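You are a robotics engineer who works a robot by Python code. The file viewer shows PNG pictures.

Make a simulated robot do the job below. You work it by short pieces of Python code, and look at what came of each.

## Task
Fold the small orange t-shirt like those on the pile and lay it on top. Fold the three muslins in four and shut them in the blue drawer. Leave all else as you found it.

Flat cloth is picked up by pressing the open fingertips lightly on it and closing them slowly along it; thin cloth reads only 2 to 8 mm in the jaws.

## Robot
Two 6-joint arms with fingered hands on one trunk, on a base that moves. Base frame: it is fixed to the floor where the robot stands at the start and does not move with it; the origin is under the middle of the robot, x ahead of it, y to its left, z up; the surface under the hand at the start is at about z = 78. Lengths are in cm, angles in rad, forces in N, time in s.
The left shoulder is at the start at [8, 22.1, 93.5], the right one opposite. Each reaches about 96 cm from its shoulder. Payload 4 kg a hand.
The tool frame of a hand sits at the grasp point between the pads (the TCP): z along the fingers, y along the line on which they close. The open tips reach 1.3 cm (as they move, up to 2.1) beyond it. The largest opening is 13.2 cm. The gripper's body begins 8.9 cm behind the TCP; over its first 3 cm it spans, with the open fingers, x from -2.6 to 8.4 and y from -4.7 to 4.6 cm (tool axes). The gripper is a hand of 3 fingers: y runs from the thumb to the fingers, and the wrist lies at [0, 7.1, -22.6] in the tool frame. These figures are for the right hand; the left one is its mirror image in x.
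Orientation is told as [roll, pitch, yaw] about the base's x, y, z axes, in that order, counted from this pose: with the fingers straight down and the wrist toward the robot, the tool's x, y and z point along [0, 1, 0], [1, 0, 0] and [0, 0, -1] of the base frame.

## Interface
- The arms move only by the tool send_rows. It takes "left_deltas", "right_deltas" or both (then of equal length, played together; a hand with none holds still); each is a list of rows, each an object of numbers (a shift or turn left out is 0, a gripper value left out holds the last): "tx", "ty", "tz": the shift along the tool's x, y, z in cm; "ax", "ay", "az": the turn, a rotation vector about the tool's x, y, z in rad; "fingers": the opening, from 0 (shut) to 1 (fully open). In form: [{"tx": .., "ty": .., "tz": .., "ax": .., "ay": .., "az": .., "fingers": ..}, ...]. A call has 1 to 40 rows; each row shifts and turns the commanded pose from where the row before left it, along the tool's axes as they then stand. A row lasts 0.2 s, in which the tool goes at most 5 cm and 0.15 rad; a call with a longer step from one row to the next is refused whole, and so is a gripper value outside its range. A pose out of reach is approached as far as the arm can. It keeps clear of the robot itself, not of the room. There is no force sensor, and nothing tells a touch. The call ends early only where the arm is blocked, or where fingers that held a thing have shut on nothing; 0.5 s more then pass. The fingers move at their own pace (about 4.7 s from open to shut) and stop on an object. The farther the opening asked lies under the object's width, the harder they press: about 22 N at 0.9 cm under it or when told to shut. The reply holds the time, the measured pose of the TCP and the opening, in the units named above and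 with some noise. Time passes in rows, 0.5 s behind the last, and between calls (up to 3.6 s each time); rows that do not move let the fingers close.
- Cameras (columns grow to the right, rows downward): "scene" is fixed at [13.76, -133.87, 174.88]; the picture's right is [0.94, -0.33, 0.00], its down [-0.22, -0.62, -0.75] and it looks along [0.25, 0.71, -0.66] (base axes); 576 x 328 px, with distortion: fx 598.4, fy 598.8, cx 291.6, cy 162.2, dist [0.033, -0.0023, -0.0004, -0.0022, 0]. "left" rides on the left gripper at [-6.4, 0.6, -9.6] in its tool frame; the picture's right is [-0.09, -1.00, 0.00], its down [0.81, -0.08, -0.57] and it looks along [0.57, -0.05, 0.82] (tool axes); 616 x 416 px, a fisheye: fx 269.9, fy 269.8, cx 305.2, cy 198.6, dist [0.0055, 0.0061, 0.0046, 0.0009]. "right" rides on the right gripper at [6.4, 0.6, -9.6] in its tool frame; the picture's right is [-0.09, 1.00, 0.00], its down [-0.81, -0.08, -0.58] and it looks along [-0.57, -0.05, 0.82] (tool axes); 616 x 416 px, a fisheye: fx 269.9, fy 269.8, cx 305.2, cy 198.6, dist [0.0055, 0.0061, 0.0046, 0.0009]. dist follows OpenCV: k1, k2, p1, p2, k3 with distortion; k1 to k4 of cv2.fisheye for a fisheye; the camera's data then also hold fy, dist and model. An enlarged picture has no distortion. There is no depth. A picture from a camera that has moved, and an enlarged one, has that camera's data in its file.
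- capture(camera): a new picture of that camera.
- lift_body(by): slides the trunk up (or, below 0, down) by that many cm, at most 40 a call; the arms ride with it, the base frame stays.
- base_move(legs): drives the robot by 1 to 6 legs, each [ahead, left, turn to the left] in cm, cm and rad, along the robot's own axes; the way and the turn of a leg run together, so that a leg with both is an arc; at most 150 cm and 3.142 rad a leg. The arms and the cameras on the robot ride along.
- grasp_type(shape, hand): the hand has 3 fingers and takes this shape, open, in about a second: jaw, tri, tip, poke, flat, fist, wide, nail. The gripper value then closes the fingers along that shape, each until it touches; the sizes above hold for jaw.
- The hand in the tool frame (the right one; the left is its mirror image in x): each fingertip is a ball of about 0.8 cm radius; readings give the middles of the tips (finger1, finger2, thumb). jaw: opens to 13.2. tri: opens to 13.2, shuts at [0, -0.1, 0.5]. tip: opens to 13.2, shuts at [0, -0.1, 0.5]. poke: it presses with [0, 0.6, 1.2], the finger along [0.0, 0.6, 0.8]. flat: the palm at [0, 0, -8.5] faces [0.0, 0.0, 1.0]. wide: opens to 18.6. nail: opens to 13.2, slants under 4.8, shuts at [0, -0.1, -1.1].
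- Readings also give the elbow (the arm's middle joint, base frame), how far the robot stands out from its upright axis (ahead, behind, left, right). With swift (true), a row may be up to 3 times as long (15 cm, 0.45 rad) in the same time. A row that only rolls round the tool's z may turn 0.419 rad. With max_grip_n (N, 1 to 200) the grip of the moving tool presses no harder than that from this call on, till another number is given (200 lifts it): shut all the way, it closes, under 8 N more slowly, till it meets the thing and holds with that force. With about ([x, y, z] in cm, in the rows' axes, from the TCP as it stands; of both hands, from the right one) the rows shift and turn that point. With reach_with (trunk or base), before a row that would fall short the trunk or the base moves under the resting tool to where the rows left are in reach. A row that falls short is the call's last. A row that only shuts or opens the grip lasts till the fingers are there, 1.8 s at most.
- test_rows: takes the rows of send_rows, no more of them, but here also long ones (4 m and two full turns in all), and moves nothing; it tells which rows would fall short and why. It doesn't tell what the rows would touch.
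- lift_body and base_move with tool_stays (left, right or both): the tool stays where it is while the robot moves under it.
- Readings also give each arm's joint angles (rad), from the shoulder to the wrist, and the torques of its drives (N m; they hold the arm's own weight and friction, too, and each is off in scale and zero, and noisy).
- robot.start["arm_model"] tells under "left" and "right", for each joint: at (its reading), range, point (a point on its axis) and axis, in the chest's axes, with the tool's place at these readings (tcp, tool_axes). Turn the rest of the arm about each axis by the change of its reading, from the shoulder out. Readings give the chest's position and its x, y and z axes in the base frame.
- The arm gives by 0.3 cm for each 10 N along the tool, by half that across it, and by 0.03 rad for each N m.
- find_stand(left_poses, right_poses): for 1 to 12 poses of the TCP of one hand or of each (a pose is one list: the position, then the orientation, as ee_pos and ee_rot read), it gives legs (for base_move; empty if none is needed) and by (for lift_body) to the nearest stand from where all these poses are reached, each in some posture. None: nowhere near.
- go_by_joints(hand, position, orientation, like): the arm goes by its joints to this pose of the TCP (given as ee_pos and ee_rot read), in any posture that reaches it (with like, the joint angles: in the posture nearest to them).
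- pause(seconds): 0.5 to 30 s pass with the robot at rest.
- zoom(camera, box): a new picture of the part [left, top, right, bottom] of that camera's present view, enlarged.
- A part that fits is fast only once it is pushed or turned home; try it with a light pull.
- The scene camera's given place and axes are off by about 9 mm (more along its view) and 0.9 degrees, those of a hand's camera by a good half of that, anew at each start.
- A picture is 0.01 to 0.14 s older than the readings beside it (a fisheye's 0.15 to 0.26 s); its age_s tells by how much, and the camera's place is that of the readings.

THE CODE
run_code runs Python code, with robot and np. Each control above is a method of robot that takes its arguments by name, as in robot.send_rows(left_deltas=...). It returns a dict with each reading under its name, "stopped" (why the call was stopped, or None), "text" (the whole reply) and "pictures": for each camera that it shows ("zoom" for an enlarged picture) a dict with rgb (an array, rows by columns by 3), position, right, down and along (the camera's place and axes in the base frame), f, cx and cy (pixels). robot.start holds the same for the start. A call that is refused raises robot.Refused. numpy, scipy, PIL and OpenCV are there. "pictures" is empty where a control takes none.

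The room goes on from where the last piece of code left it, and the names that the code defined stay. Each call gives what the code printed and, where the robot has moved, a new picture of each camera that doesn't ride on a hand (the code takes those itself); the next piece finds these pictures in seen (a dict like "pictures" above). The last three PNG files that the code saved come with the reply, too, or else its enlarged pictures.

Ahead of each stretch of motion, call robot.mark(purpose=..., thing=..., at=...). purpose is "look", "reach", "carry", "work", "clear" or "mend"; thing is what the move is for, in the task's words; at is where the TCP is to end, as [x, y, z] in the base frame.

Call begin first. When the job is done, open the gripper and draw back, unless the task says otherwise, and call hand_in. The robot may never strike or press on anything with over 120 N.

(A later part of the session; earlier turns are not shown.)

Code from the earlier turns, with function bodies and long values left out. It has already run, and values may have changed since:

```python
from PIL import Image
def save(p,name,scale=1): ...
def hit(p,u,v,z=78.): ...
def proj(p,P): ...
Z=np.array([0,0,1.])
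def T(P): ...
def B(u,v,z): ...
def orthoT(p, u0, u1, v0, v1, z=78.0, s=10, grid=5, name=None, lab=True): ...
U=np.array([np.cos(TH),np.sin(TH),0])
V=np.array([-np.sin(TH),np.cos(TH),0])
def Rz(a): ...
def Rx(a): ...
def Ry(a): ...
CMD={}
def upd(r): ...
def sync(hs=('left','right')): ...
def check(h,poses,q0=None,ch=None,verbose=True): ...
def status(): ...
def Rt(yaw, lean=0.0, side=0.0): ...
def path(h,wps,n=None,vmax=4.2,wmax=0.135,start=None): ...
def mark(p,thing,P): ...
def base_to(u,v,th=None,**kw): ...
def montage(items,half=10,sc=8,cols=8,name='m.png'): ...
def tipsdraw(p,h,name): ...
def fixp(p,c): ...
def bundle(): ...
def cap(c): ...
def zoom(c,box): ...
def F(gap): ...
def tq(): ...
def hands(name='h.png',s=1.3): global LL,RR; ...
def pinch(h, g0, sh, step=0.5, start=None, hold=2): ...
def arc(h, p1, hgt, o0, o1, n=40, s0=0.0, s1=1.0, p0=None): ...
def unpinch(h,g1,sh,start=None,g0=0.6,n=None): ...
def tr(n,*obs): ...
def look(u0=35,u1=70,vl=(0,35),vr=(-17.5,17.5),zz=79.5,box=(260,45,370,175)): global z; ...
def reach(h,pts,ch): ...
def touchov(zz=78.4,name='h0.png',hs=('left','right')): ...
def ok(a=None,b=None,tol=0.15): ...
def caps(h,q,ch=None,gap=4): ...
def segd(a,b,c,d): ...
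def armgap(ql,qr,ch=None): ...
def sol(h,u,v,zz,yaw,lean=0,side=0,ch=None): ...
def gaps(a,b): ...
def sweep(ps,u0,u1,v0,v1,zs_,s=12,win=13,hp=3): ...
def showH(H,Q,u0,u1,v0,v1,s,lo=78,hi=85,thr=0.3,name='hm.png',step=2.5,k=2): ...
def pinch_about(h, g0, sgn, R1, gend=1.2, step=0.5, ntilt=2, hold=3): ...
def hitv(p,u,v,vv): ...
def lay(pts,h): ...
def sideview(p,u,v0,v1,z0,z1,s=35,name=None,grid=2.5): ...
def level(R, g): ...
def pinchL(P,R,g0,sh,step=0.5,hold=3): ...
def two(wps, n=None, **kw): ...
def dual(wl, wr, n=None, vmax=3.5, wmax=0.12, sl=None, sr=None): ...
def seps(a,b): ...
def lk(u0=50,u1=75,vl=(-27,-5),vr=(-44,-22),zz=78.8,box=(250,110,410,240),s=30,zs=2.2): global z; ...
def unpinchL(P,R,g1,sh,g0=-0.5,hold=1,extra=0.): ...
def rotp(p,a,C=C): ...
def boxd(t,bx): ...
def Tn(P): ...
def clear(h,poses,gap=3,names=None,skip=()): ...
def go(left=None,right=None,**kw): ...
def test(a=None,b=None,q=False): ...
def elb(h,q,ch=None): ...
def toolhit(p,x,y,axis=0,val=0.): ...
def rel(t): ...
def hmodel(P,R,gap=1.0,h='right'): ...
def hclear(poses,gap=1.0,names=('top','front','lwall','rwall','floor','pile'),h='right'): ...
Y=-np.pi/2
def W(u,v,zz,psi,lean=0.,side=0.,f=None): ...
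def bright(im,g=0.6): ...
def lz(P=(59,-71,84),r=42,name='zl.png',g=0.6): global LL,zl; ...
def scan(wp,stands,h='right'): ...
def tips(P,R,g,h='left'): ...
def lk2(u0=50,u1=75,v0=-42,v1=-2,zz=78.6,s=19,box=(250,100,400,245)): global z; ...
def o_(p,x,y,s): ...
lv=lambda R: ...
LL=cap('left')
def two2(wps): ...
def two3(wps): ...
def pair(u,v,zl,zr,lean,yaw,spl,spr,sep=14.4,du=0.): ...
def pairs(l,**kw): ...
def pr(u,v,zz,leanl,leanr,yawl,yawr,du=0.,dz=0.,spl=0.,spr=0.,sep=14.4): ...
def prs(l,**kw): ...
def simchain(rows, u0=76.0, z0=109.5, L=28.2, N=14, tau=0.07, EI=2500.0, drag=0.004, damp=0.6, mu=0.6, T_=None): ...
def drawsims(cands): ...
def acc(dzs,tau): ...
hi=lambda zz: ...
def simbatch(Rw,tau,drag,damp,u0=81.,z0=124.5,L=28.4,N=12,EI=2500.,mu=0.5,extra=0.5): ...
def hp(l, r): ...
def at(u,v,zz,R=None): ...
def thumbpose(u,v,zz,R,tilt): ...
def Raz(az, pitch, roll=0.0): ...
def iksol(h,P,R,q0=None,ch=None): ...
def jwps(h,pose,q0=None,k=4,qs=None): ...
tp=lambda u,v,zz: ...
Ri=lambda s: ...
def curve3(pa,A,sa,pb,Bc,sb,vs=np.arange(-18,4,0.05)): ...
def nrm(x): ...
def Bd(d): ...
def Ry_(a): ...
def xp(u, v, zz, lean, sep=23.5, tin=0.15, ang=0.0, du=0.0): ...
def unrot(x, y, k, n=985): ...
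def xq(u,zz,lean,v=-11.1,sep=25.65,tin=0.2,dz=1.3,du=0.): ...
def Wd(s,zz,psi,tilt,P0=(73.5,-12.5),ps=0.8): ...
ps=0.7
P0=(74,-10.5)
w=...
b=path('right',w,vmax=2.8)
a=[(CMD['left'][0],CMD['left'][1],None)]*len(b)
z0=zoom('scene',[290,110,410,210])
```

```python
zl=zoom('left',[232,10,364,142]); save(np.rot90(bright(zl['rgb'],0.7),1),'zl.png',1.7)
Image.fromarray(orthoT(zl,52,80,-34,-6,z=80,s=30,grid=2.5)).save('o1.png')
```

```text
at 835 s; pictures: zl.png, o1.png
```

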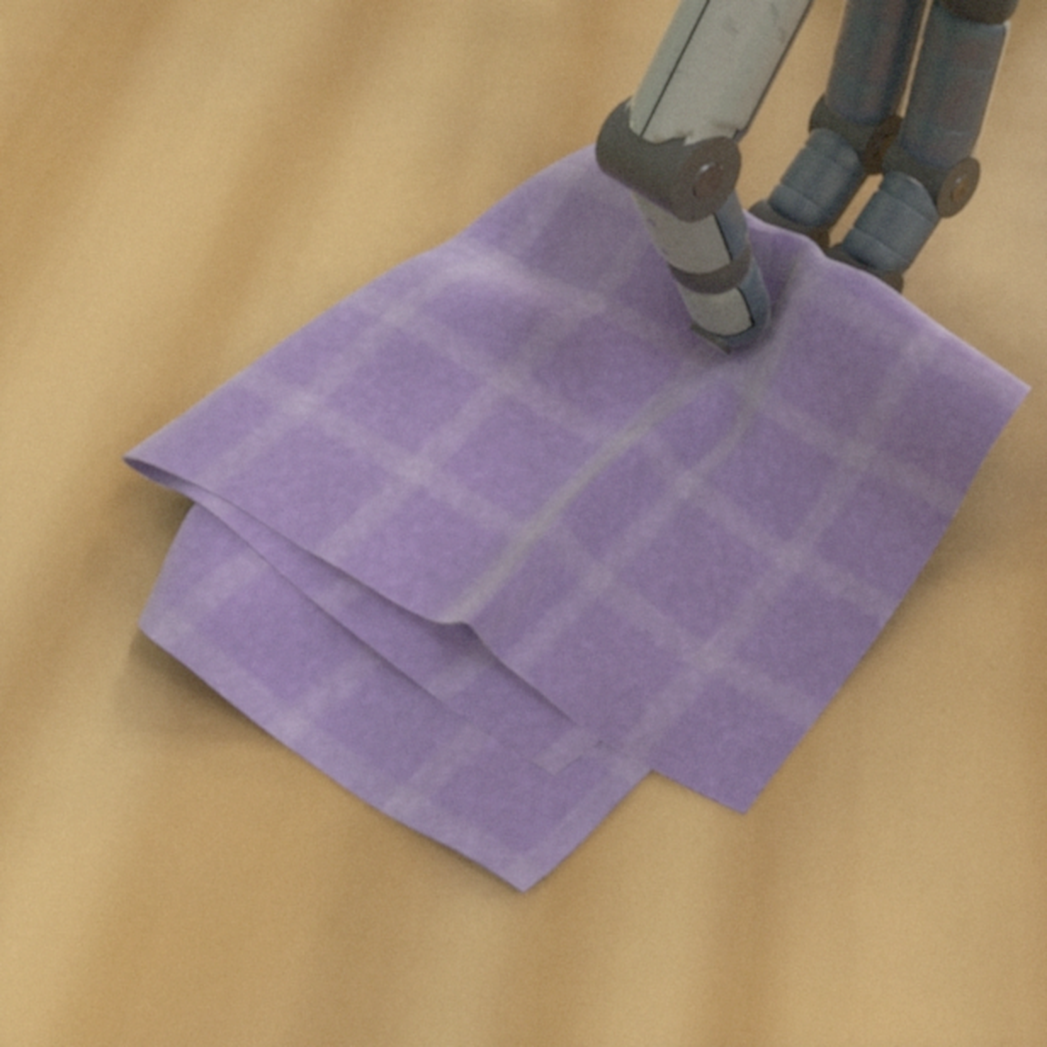

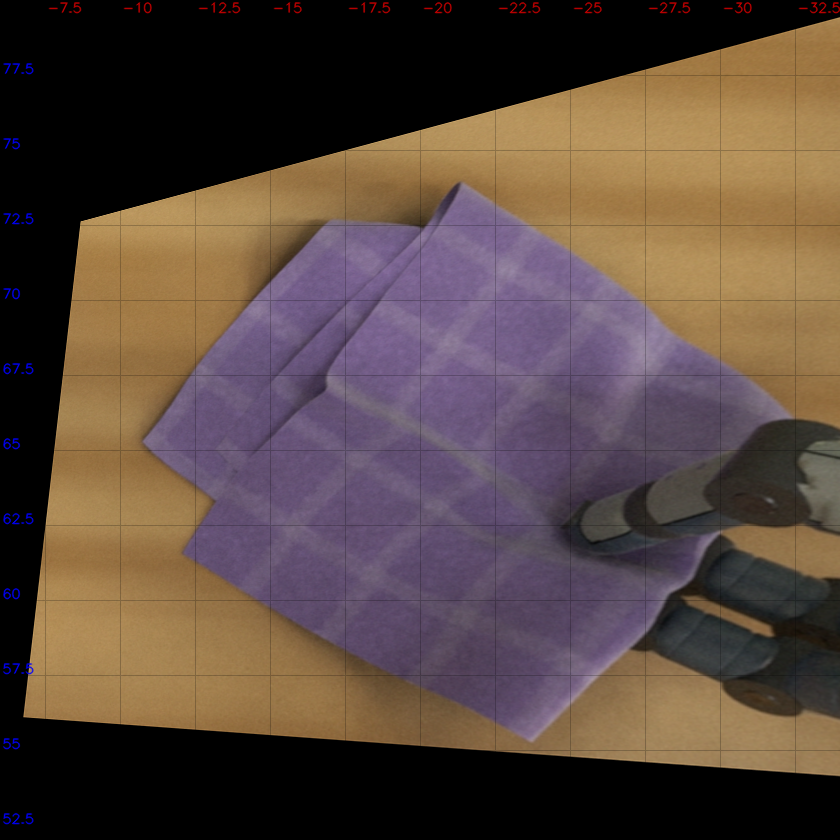

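```python
def Wy(u,v,zz,yaw,lean,side=0.): return (B(u,v,zz),Rt(yaw,lean,side),0.)
w=[(B(65,-22,88),Rz(-0.7)@Rt(Y,0,0.3),0.),Wy(68,-20,95,-1.7,0.15),Wy(71,-20,96,-0.8,0.35),Wy(72.5,-20,94.5,-0.1,0.45),Wy(71.5,-20,91.6,0,0.5),Wy(68.7,-20,88.3,0,0.58),Wy(65,-20,85.5,0,0.65),Wy(61.3,-20,83,0,0.7),Wy(58,-20,81.4,0,0.72),Wy(55.5,-20,80.7,0,0.72)]
b=path('right',w,vmax=3,wmax=0.135); a=[(CMD['left'][0],CMD['left'][1],None)]*len(b)
print(len(b),ok(None,b),test(None,b),gaps(a,b),clear('right',b,gap=1),hclear(b,1.0,names=('table','top','front','lwall','pile','case')),min(elb('right',q) for q in check('right',b,verbose=False)[0]))
```

```text
right maxerr 0.01 margins [1.31 0.95 0.99 1.42 0.16 1.11] dq 0.24 elbow zmin 116.9 qend [-0.56 -0.2   0.    1.43 -0.01 -1.22  0.56]
30 True True (7.8, 7, 2) {'pile': (4.9, 0, 2), 'case': (10.1, 0, 2), 'front': (6.2, 0, 2), 'table': (0.7, 29, 8), 'lwall': (8.3, 0, 2), 'rwall': (45.7, 0, 2), 'top': (10.1, 0, 2), 'floor': (14.5, 0, 2)} {'table': (0.5, 29, 20), 'top': (10.1, 0, 40), 'front': (6.2, 0, 40), 'lwall': (8.3, 0, 40), 'pile': (5.0, 0, 40), 'case': (10.2, 0, 40)} 16.195800055016758
at 835 s; pictures: scene
```

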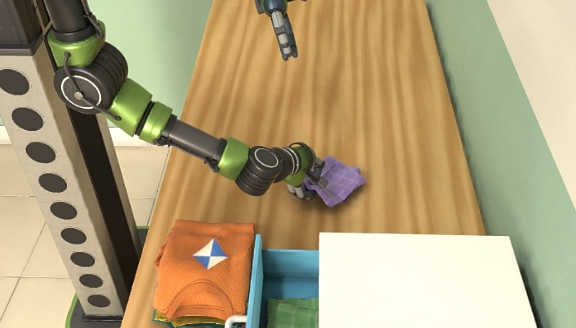

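```python
w=[(B(65,-22,88),Rz(-0.7)@Rt(Y,0,0.3),0.),Wy(68,-20,95.5,-1.7,0.15),Wy(71,-20,96.5,-0.8,0.35),Wy(72.5,-20,95.5,-0.1,0.47)]
b=path('right',w,vmax=3,wmax=0.135)
assert ok(None,b) and test(None,b)
mark('mend','purple muslin',b[-1][0]); go(None,b); status()
hands('h0.png'); z0=zoom('scene',[315,90,415,200]); save(z0,'z0.png',2.4)
c=proj(LL,B(73,-20,90))[0]; print(c)
zl=zoom('left',[max(c[0]-80,0),0,c[0]+80,max(2*c[1],20)]); save(np.rot90(bright(zl['rgb'],0.7),1),'zl.png',1.4)
```

```text
right maxerr 0.01 margins [1.58 1.05 0.97 1.43 0.15 1.1 ] dq 0.24 elbow zmin 116.9 qend [-0.29  0.27  0.    1.39  0.13 -1.86  0.4 ]
left T [ 56.06  -2.21 101.97] err [ 0.03 -0.01  0.07] rot err 0.000 gap 2.26 q [ 0.27 -0.26  0.    1.85  1.41 -1.66  1.29]
right T [ 72.56 -20.01  95.63] err [ 0.06 -0.01  0.13] rot err 0.008 gap 0.75 q [-0.29  0.26  0.    1.41  0.13 -1.87  0.4 ]
t 839.5 chest [ 14.89 -12.4  154.55] stopped None
[354.099   4.349]
at 841 s; pictures: scene, h0.png, z0.png, zl.png
```

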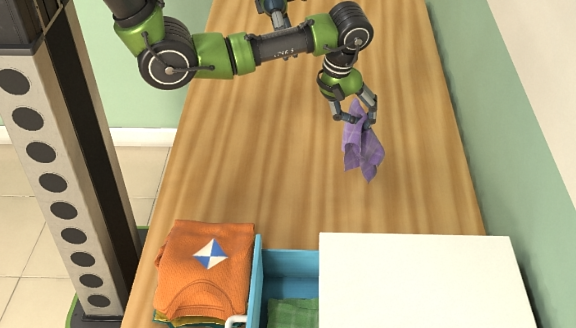

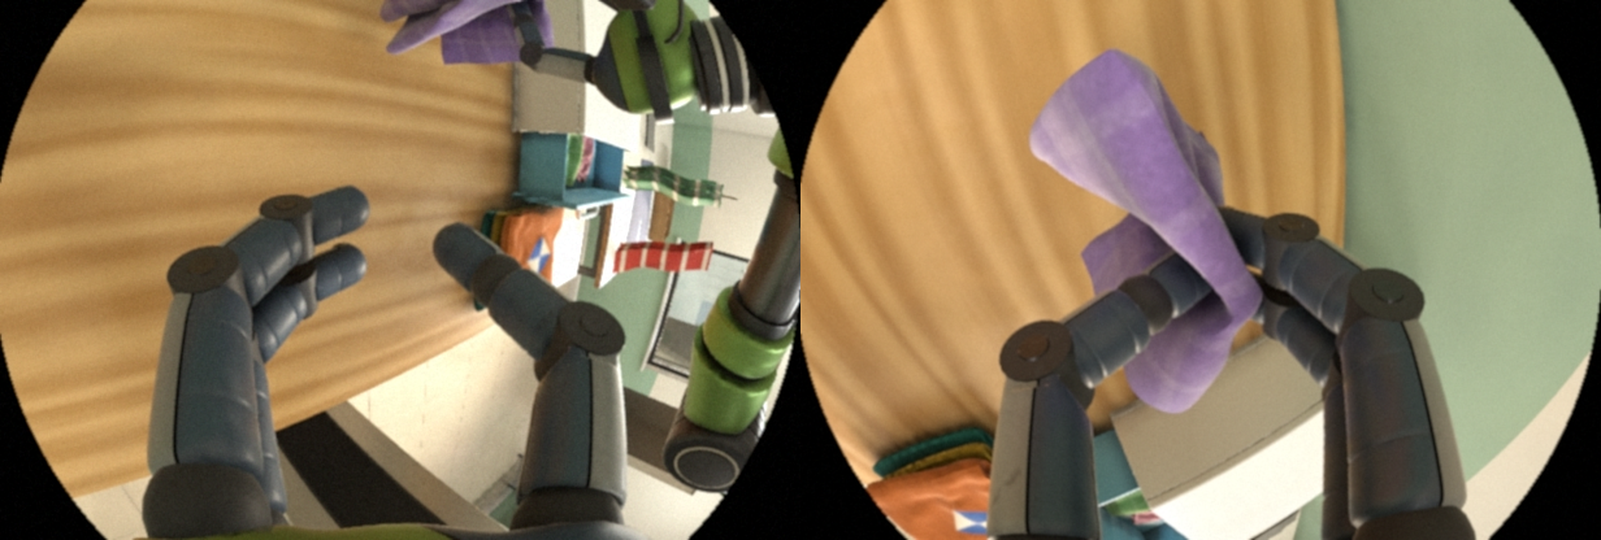

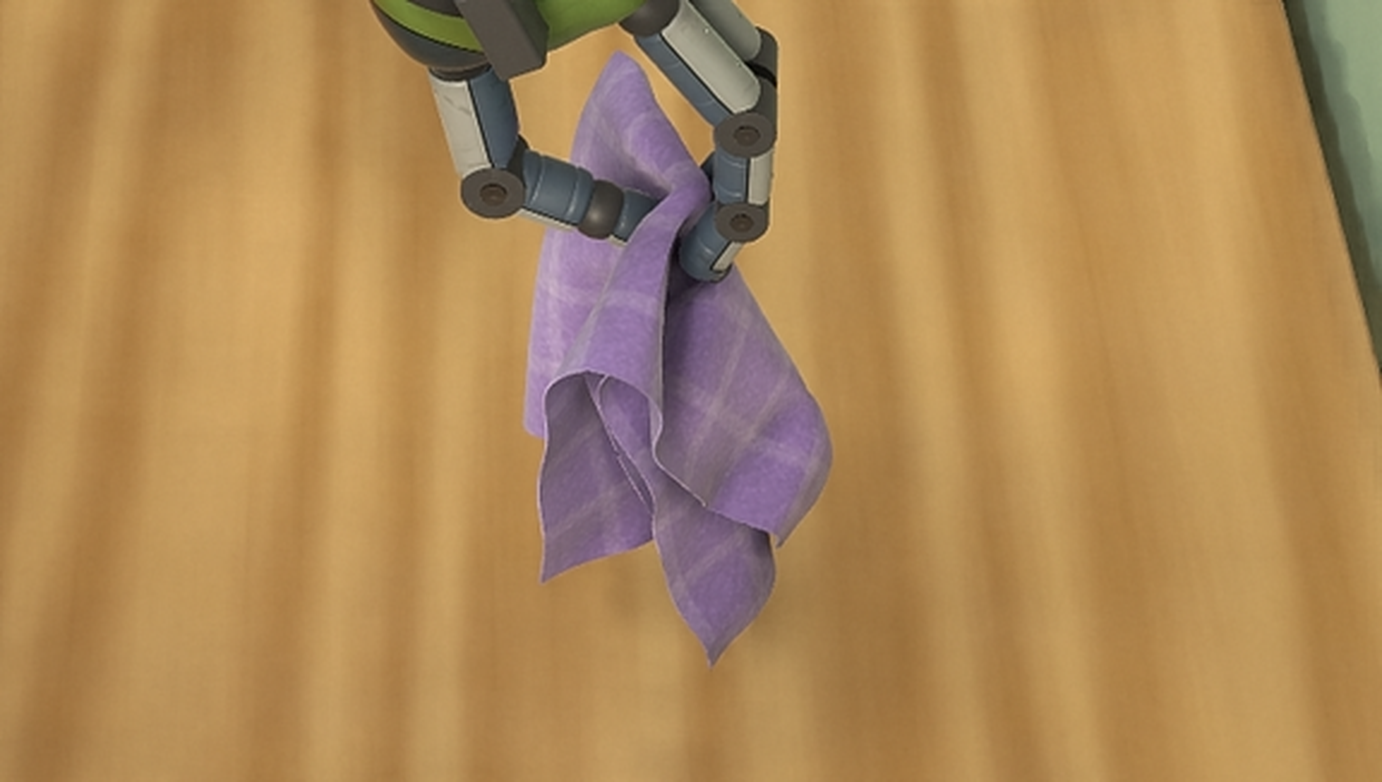

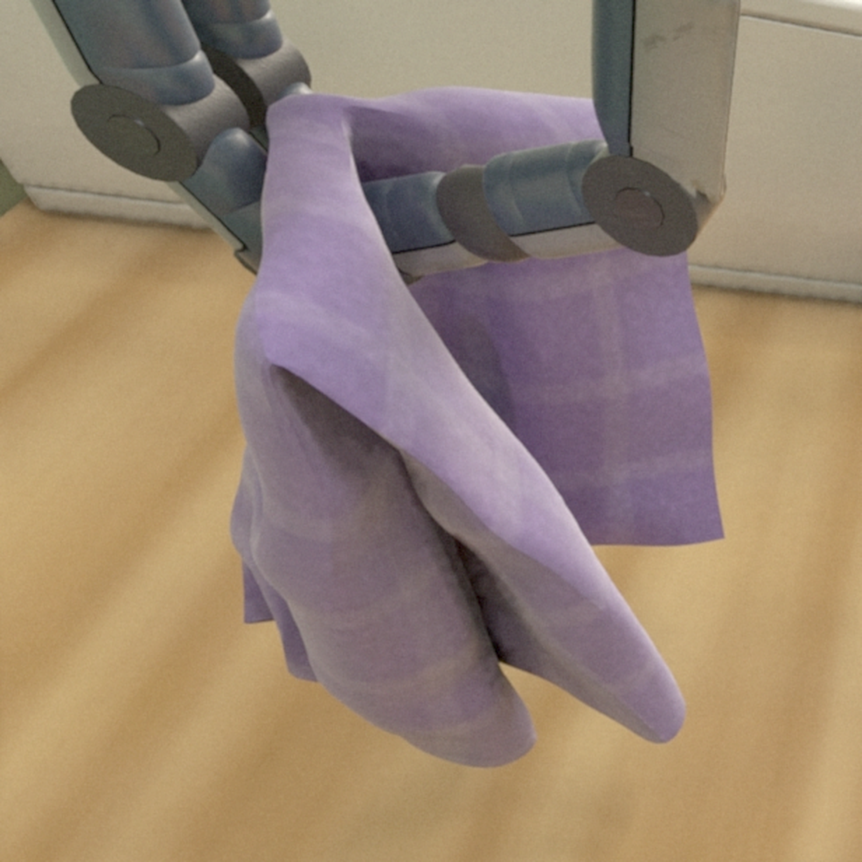

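```python
w=[Wy(71,-20,92,0,0.5),Wy(68.2,-20,88.6,0,0.56),Wy(64.7,-20,85.7,0,0.62),Wy(61.2,-20,83.2,0,0.66),Wy(58,-20,81.5,0,0.68),Wy(55.5,-20,80.8,0,0.68)]
b=path('right',w,vmax=3)
assert ok(None,b) and test(None,b)
mark('mend','purple muslin',b[-1][0]); go(None,b); status()
hands('h0.png'); z0=zoom('scene',[265,125,385,215]); save(z0,'z0.png',2.4)
c=proj(LL,B(61,-20,79))[0]; print(c)
zl=zoom('left',[c[0]-70,c[1]-70,c[0]+70,c[1]+70]); save(np.rot90(bright(zl['rgb'],0.7),1),'zl.png',1.6)
```

```text
right maxerr 0.01 margins [1.33 0.97 1.13 2.74 0.17 2.47] dq 0.09 elbow zmin 116.9 qend [-0.54 -0.19  0.    1.44  0.01 -1.27  0.54]
left T [ 56.07  -2.22 101.97] err [ 0.04 -0.02  0.07] rot err 0.000 gap 2.26 q [ 0.27 -0.26  0.    1.85  1.41 -1.66  1.3 ]
right T [ 55.57 -20.16  80.92] err [ 0.07 -0.16  0.12] rot err 0.004 gap 0.75 q [-0.54 -0.19  0.    1.45  0.   -1.28  0.54]
t 845.2 chest [ 14.79 -12.42 154.55] stopped None
[295.308 101.988]
at 845 s; pictures: scene, h0.png, z0.png, zl.png
```

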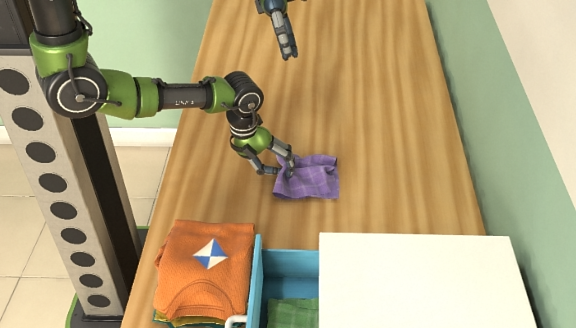

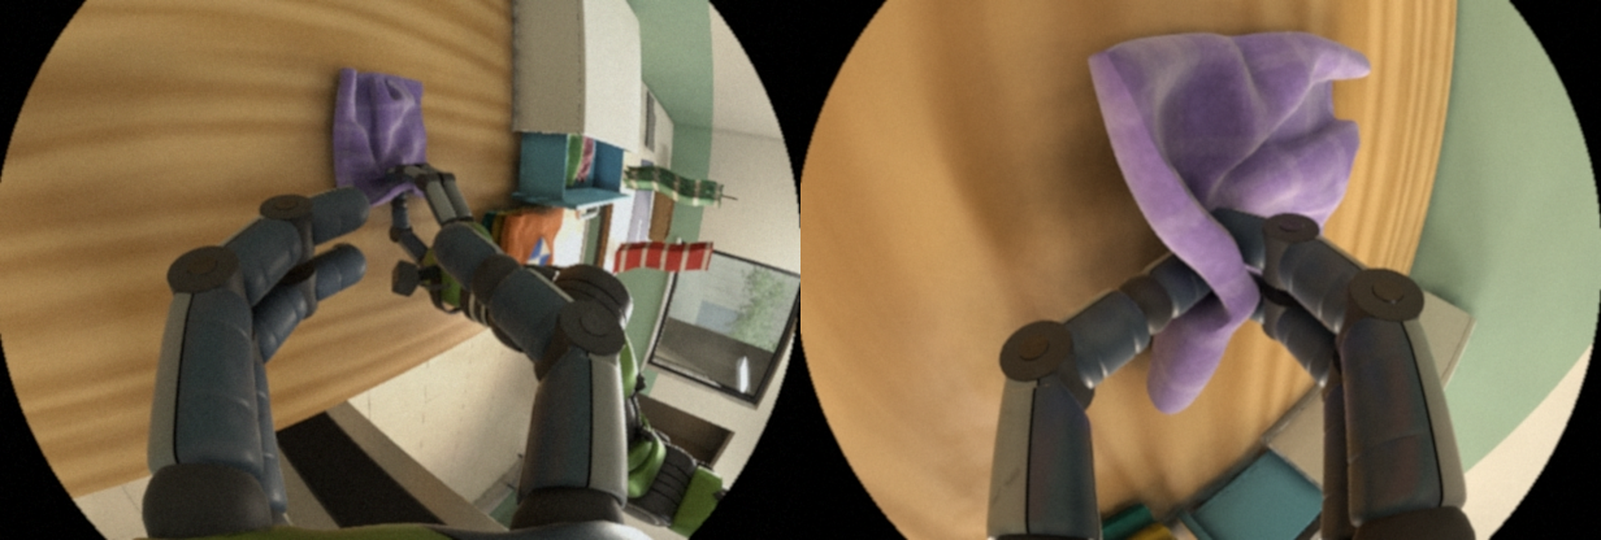

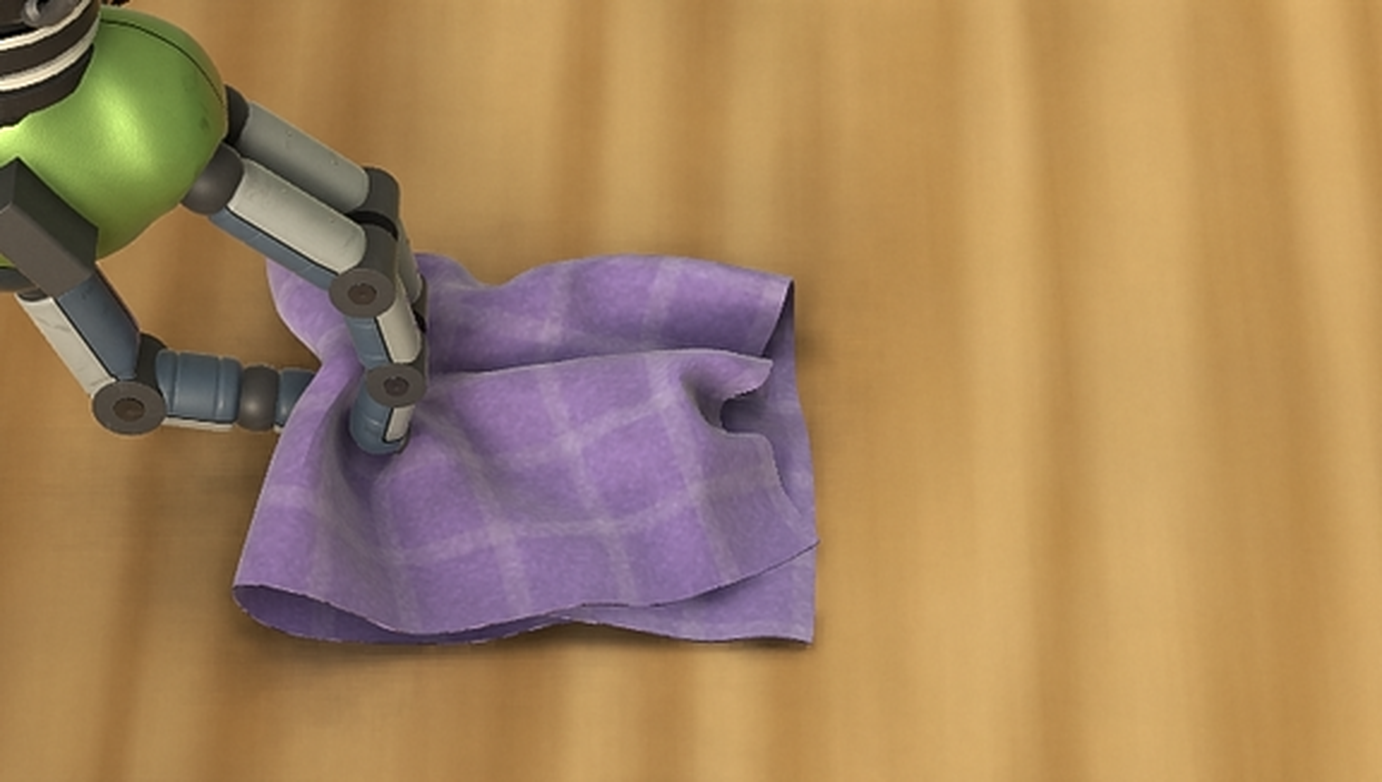

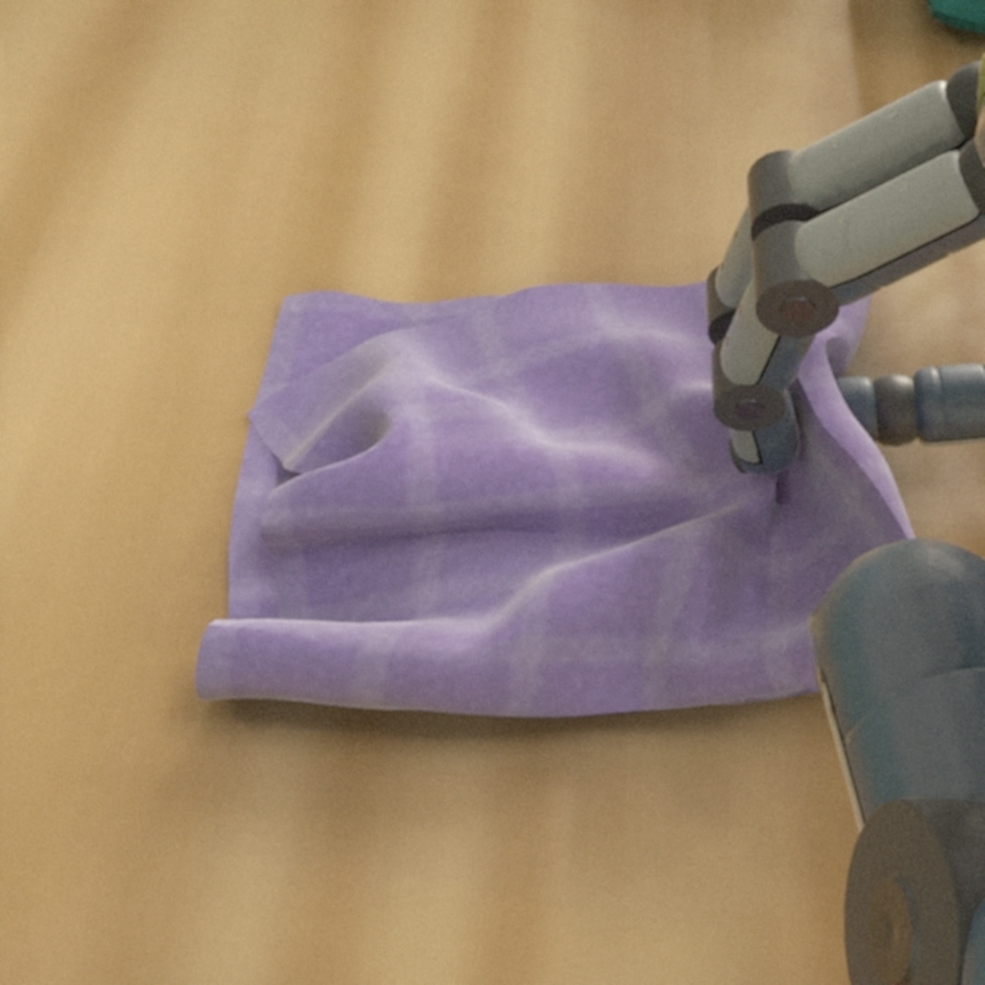

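```python
def L_(x,y): return o_(zl,*unrot(x,y,1,985),1.6)
def S_(x,y): return o_(z0,x,y,2.4)
tr('outer corner',L_(248,415),S_(818,542)); tr('inner corner',L_(287,296),S_(812,641))
tr('fold corner top',L_(213,621),S_(793,279)); tr('bulge1',L_(287,468),S_(762,436)); tr('bulge2',L_(268,497),S_(772,361))
for n,p in dict(foldlow=(200,692),valleyend=(232,612),near_side=(530,716),side2=(810,692),innerend=(232,530)).items():
    q=L_(*p); print(n,[T(hit(zl,q[1],q[2],zz)) for zz in (78.6,79.6)])
Image.fromarray(np.hstack([orthoT(zl,50,73,-30,-9,z=79,s=32,grid=2.5),orthoT(z0,50,73,-30,-9,z=79,s=32,grid=2.5)])).save('o1.png')
zr=zoom('right',[210,10,450,200]); save(bright(zr['rgb'],0.7),'zr.png',1.5)
```

```text
outer corner [ 68.04 -22.51  78.42] [0.02 0.02]
inner corner [ 67.71 -26.37  78.6 ] [0.09 0.09]
fold corner top [ 67.37 -14.88  80.95] [0.13 0.13]
bulge1 [ 66.64 -19.79  79.73] [0.04 0.04]
bulge2 [ 66.77 -18.08  80.86] [0.09 0.09]
foldlow [array([ 67.85, -14.72,  78.6 ]), array([ 67.58, -14.09,  79.6 ])]
valleyend [array([ 67.53, -16.7 ,  78.6 ]), array([ 67.27, -16.01,  79.6 ])]
near_side [array([ 61.4, -13.7,  78.6]), array([ 61.34, -13.11,  79.6 ])]
side2 [array([ 55.4 , -13.92,  78.6 ]), array([ 55.52, -13.32,  79.6 ])]
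innerend [array([ 67.83, -18.93,  78.6 ]), array([ 67.57, -18.17,  79.6 ])]
at 845 s; pictures: o1.png, zr.png
```

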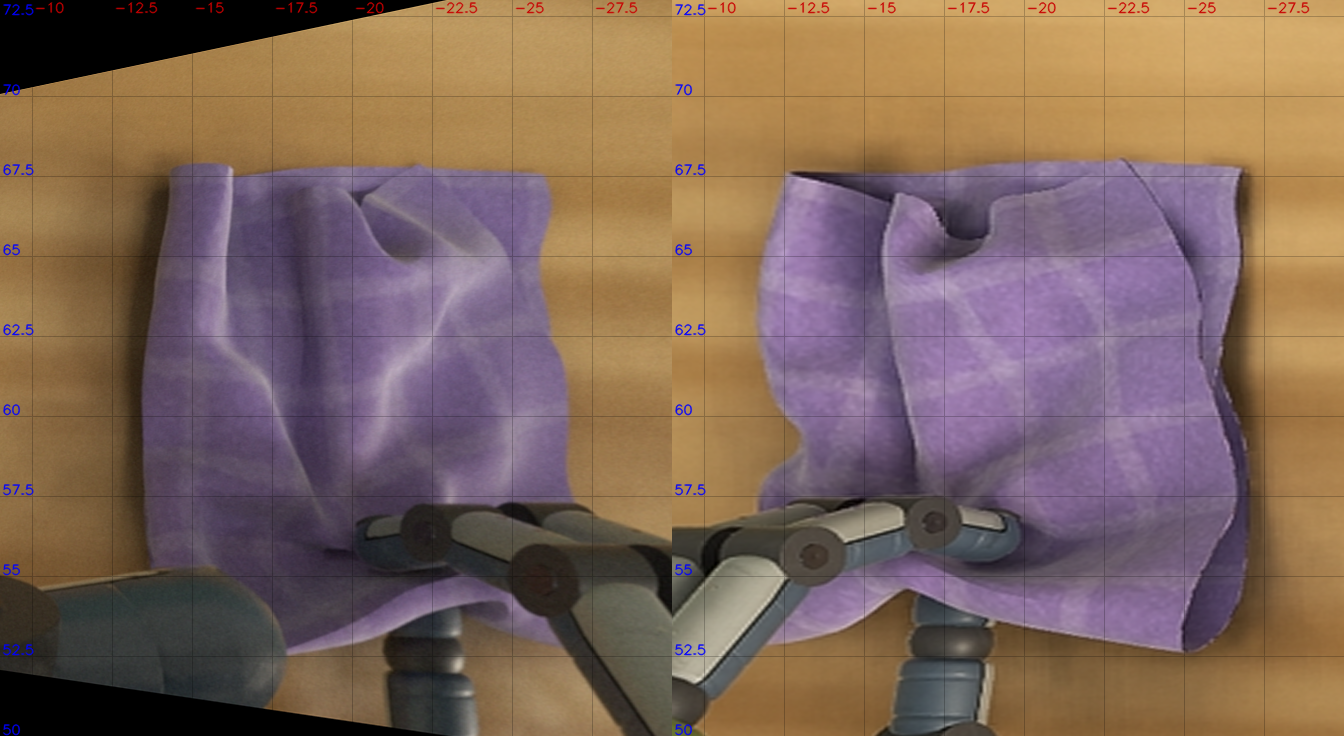

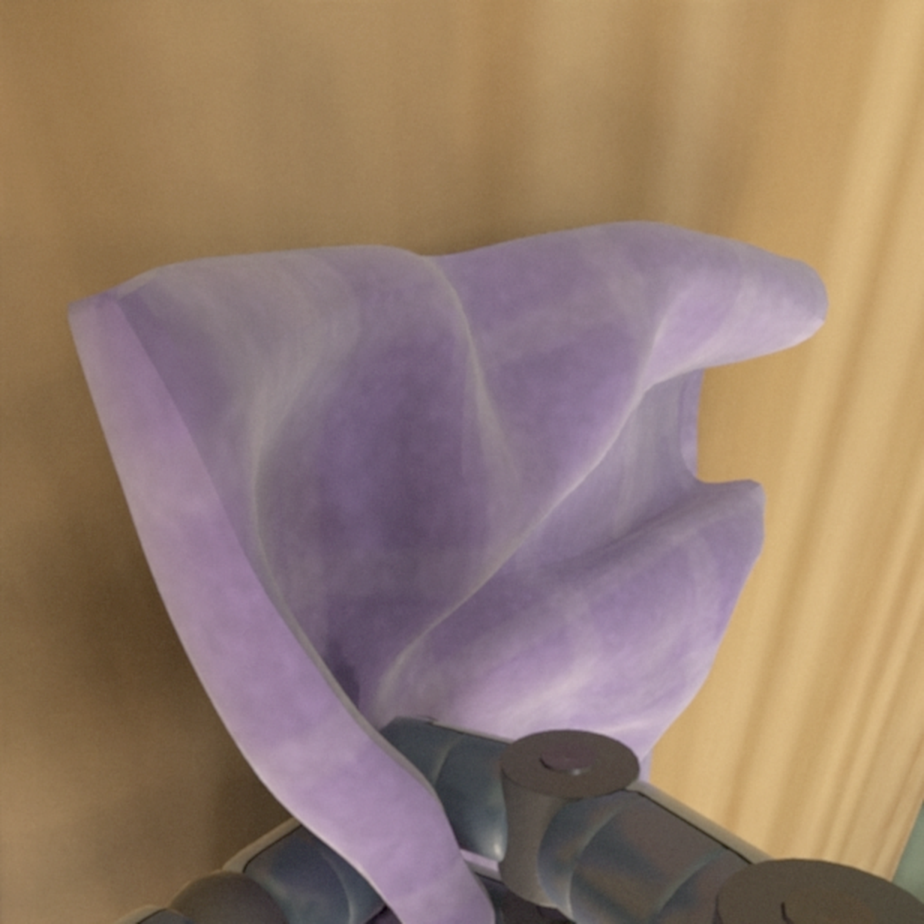

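```python
Rs=Rt(1.57,0.0); Ps=B(65.7,-19.5,79.25)
a=path('left',[(B(62,-13,93),Rt(1.55,0.15,-0.3),F(3.9)),(Ps+Z*4.5,level(Rs,3.9),F(3.9)),(Ps,level(Rs,3.9),F(3.9))],vmax=3)
a2=unpinchL(Ps,Rs,8.3,1,g0=3.9)
bb=[(CMD['right'][0],CMD['right'][1],None)]*(len(a)+len(a2))
print(ok(a+a2),test(a+a2),gaps(a+a2,bb))
```

```text
left maxerr 0.37 margins [1.35 0.9  0.09 1.47 0.38 1.27] dq 0.22 elbow zmin 116.9 qend [-0.52  0.7   0.    0.12  1.   -0.71  1.34]
NOT OK [np.float64(0.3667823076105321)] [(np.float64(2.91), np.float64(0.089))]
False True (3.1, 3, 5)
at 845 s; pictures: scene
```

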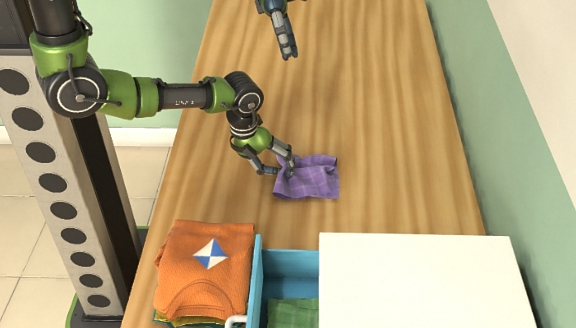

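```python
mark('mend','purple muslin',Ps)
upd(robot.lift_body(by=-8,tool_stays='right')); sync(); status()
a=path('left',[(B(63.5,-10,90.5),Rt(1.55,0.1,-0.3),F(3.9)),(Ps+Z*5.5,level(Rs,3.9),F(3.9))],vmax=3)
a1=path('left',[(Ps,level(Rs,3.9),F(3.9))],start=a[-1][:2],vmax=1.6)
a2=unpinchL(Ps,Rs,8.3,1,g0=3.9)
bb=[(CMD['right'][0],CMD['right'][1],None)]*(len(a)+len(a1)+len(a2))
g=gaps(a+a1+a2,bb); print(g)
assert ok(a+a1+a2) and test(a+a1+a2) and g[0]>2
go(a+a1,None); status()
hands('h0.png'); z0=zoom('scene',[275,125,385,215]); save(z0,'z0.png',2.4)
```

```text
left T [56.04 -2.24 94.04] err [0. 0. 0.] rot err 0.000 gap 2.26 q [ 0.27 -0.26  0.    1.85  1.41 -1.66  1.3 ]
right T [ 55.57 -20.12  80.95] err [0. 0. 0.] rot err 0.000 gap 0.75 q [-0.54 -0.25  0.    1.75  0.   -1.51  0.54]
t 847.2 chest [ 14.76 -12.43 146.54] stopped None
(2.6, 1, 2)
left maxerr 0.02 margins [1.35 0.91 0.72 1.47 0.37 1.06] dq 0.12 elbow zmin 108.9 qend [-0.52  0.37  0.    0.98  0.68 -1.08  1.84]
left T [ 65.8  -19.66  79.53] err [ 0.1  -0.16  0.28] rot err 0.006 gap 3.94 q [-0.48  0.33  0.    1.06  0.67 -1.13  1.83]
right T [ 55.53 -20.15  80.9 ] err [-0.04 -0.04 -0.05] rot err 0.002 gap 0.75 q [-0.54 -0.25  0.    1.75  0.   -1.51  0.54]
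t 850.8 chest [ 14.74 -12.49 146.56] stopped None
at 851 s; pictures: scene, h0.png, z0.png
```

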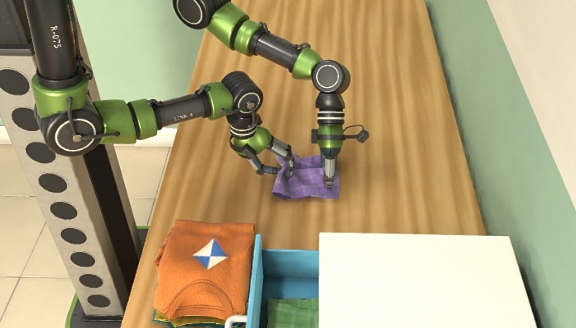

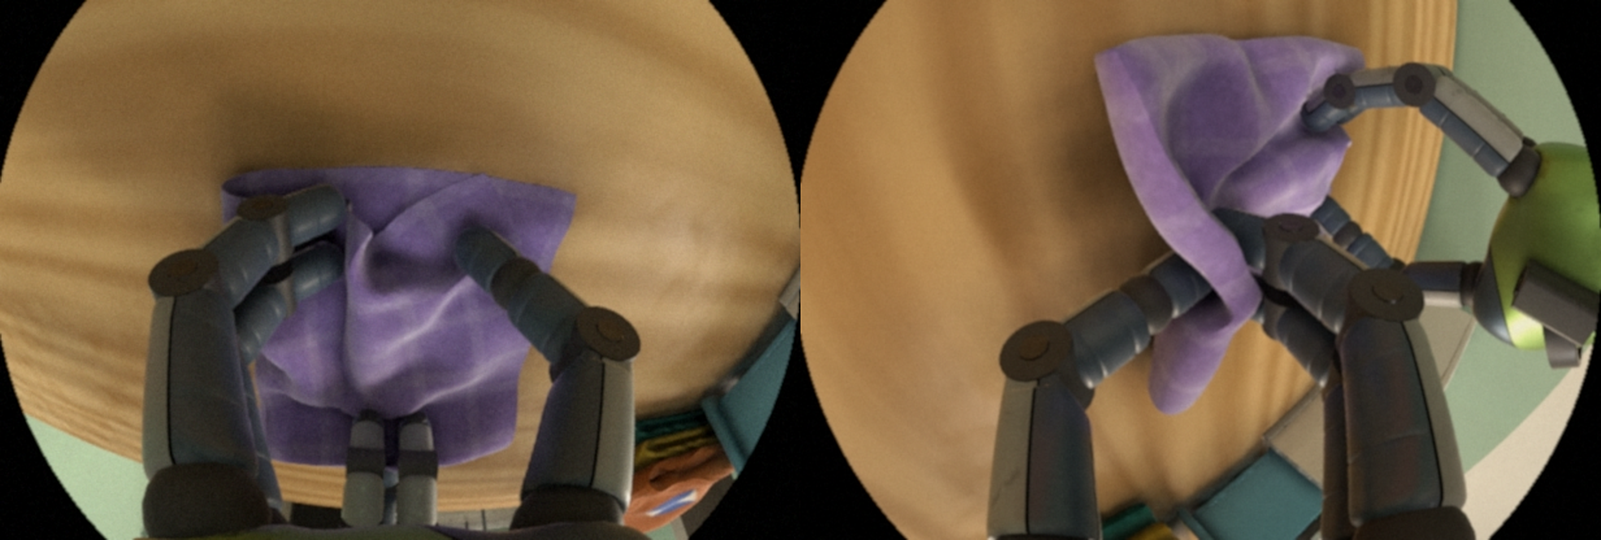

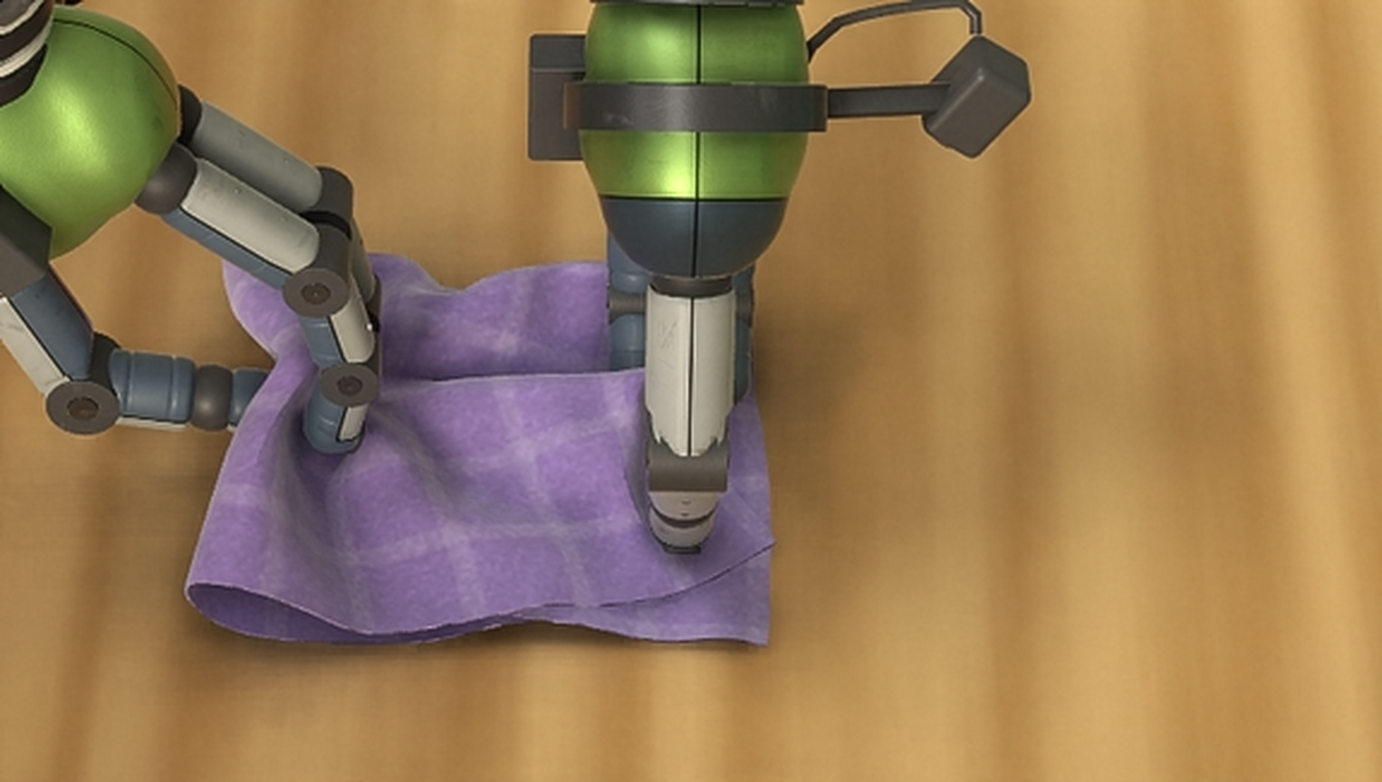

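```python
a2=[]
for i,g in enumerate(np.linspace(3.9,8.3,9)[1:]):
    a2.append((Ps-Rs[:,1]*(g-3.9)/2+Z*0.04,Rs@Rx(-0.25/(g+1.7)),F(g)))
a2+=[a2[-1]]
assert ok(a2)
mark('mend','purple muslin',a2[-1][0]); go(a2,None); status()
hands('h0.png'); z0=zoom('scene',[275,125,385,215]); save(z0,'z0.png',2.4)
```

```text
left maxerr 0.02 margins [1.34 1.5  0.94 2.2  0.89 1.15] dq 0.01 elbow zmin 112.6 qend [-0.52  0.37  0.    0.98  0.66 -1.08  1.85]
left T [ 65.81 -21.86  79.51] err [ 0.11 -0.16  0.22] rot err 0.010 gap 7.55 q [-0.52  0.36  0.    1.    0.66 -1.09  1.86]
right T [ 55.56 -20.2   80.89] err [-0.01 -0.08 -0.06] rot err 0.000 gap 0.73 q [-0.54 -0.25  0.    1.75  0.   -1.51  0.54]
t 853.3 chest [ 14.82 -12.55 146.55] stopped None
at 854 s; pictures: scene, h0.png, z0.png
```

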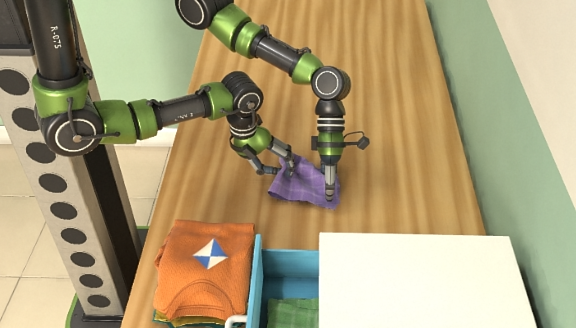

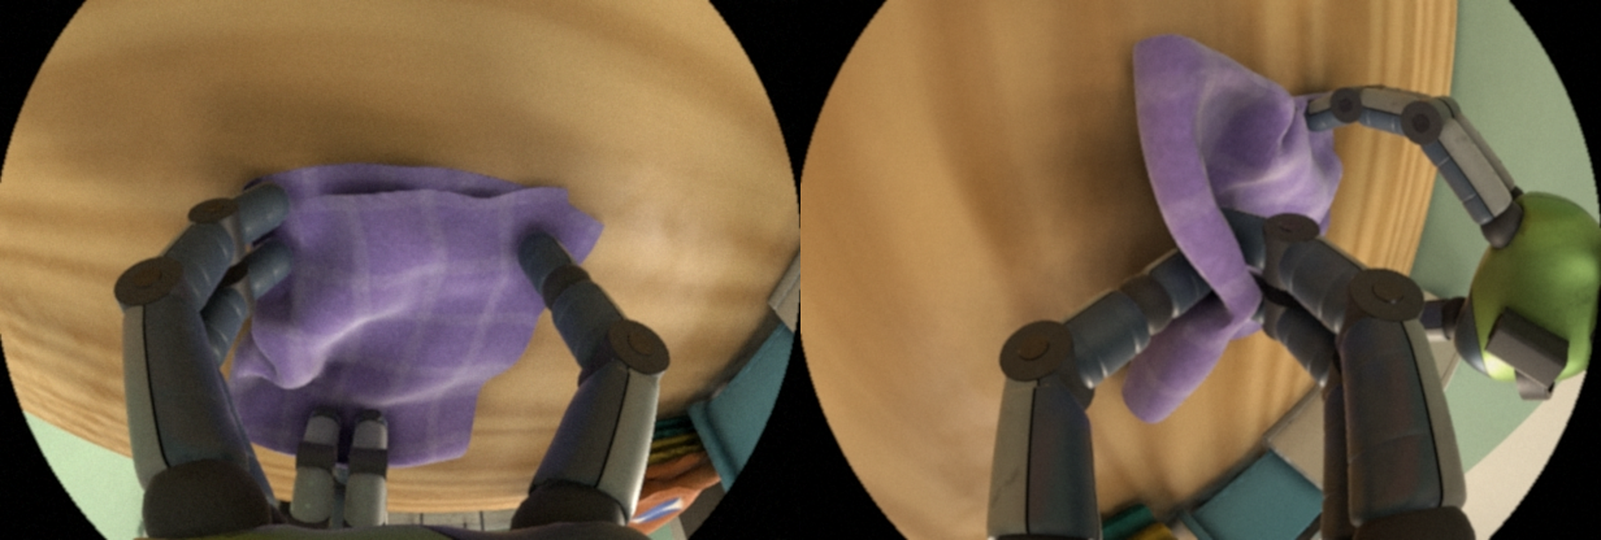

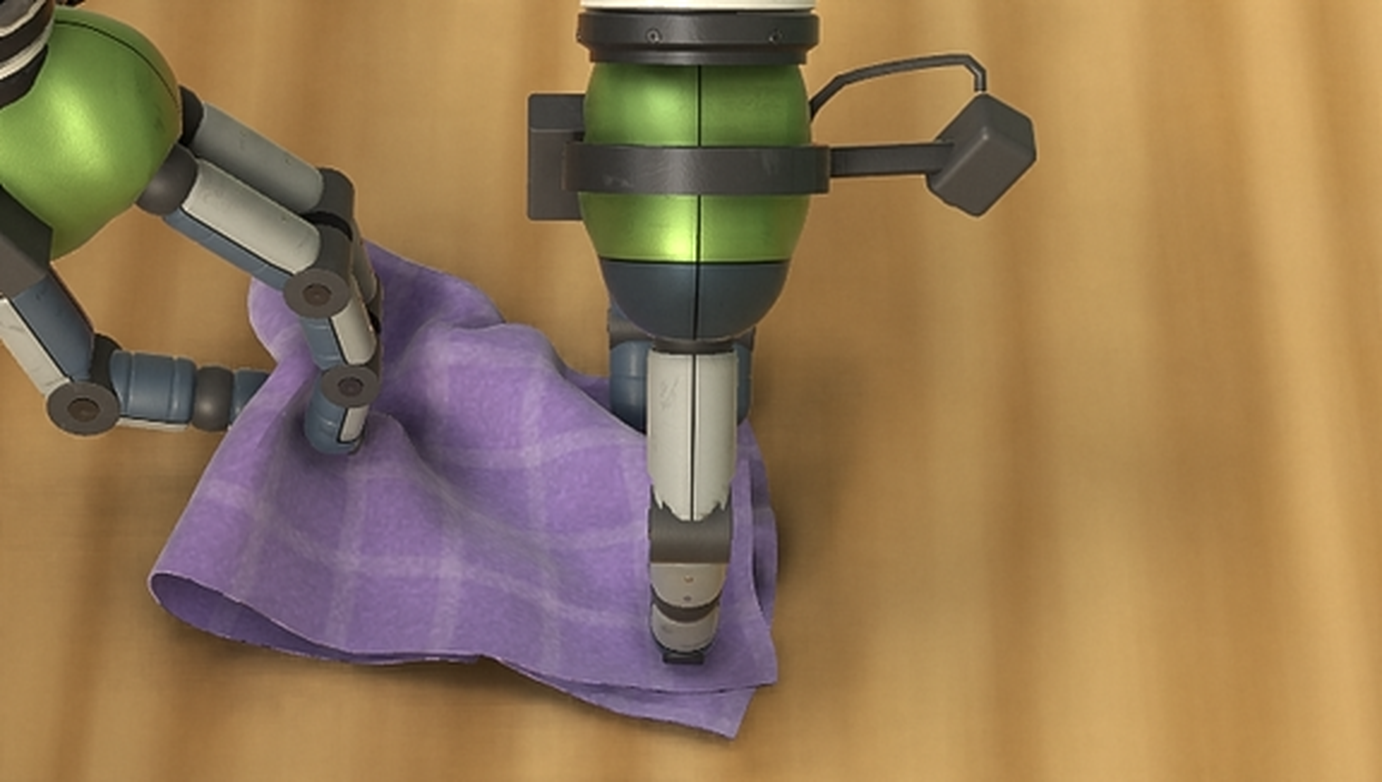

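```python
P,R=CMD['left']
a=path('left',[(P+Z*3,R,F(8.3)),(P+Z*10+V*3+U*1,R,F(8.3))],vmax=2.6)
bb=[(CMD['right'][0],CMD['right'][1],None)]*len(a); g=gaps(a,bb); print(g)
assert ok(a) and g[0]>2
mark('mend','purple muslin',a[-1][0]); go(a,None); status()
LL=cap('left'); c=proj(LL,B(61,-21,79))[0]; print(c)
zl=zoom('left',[c[0]-115,c[1]-115,c[0]+115,c[1]+115]); save(bright(zl['rgb'],0.7),'zl.png',1.5)
z0=zoom('scene',[262,130,362,215]); save(z0,'z0.png',2.4)
Image.fromarray(np.hstack([orthoT(zl,49,72,-32,-10,z=79,s=32,grid=2.5),orthoT(z0,49,72,-32,-10,z=79,s=32,grid=2.5)])).save('o1.png')
```

```text
(2.6, 1, 2)
left maxerr 0.01 margins [1.35 1.45 0.99 2.21 0.62 1.  ] dq 0.10 elbow zmin 111.9 qend [-0.46  0.3   0.    1.38  0.61 -1.38  2.01]
left T [ 66.71 -18.74  89.26] err [ 0.01 -0.04 -0.03] rot err 0.001 gap 8.16 q [-0.46  0.3   0.    1.39  0.6  -1.39  2.01]
right T [ 55.57 -20.17  80.89] err [-0.   -0.05 -0.06] rot err 0.000 gap 0.73 q [-0.54 -0.25  0.    1.75  0.   -1.51  0.54]
t 855.8 chest [ 14.87 -12.52 146.54] stopped None
[329.375 182.982]
at 856 s; pictures: scene, zl.png, z0.png, o1.png
```

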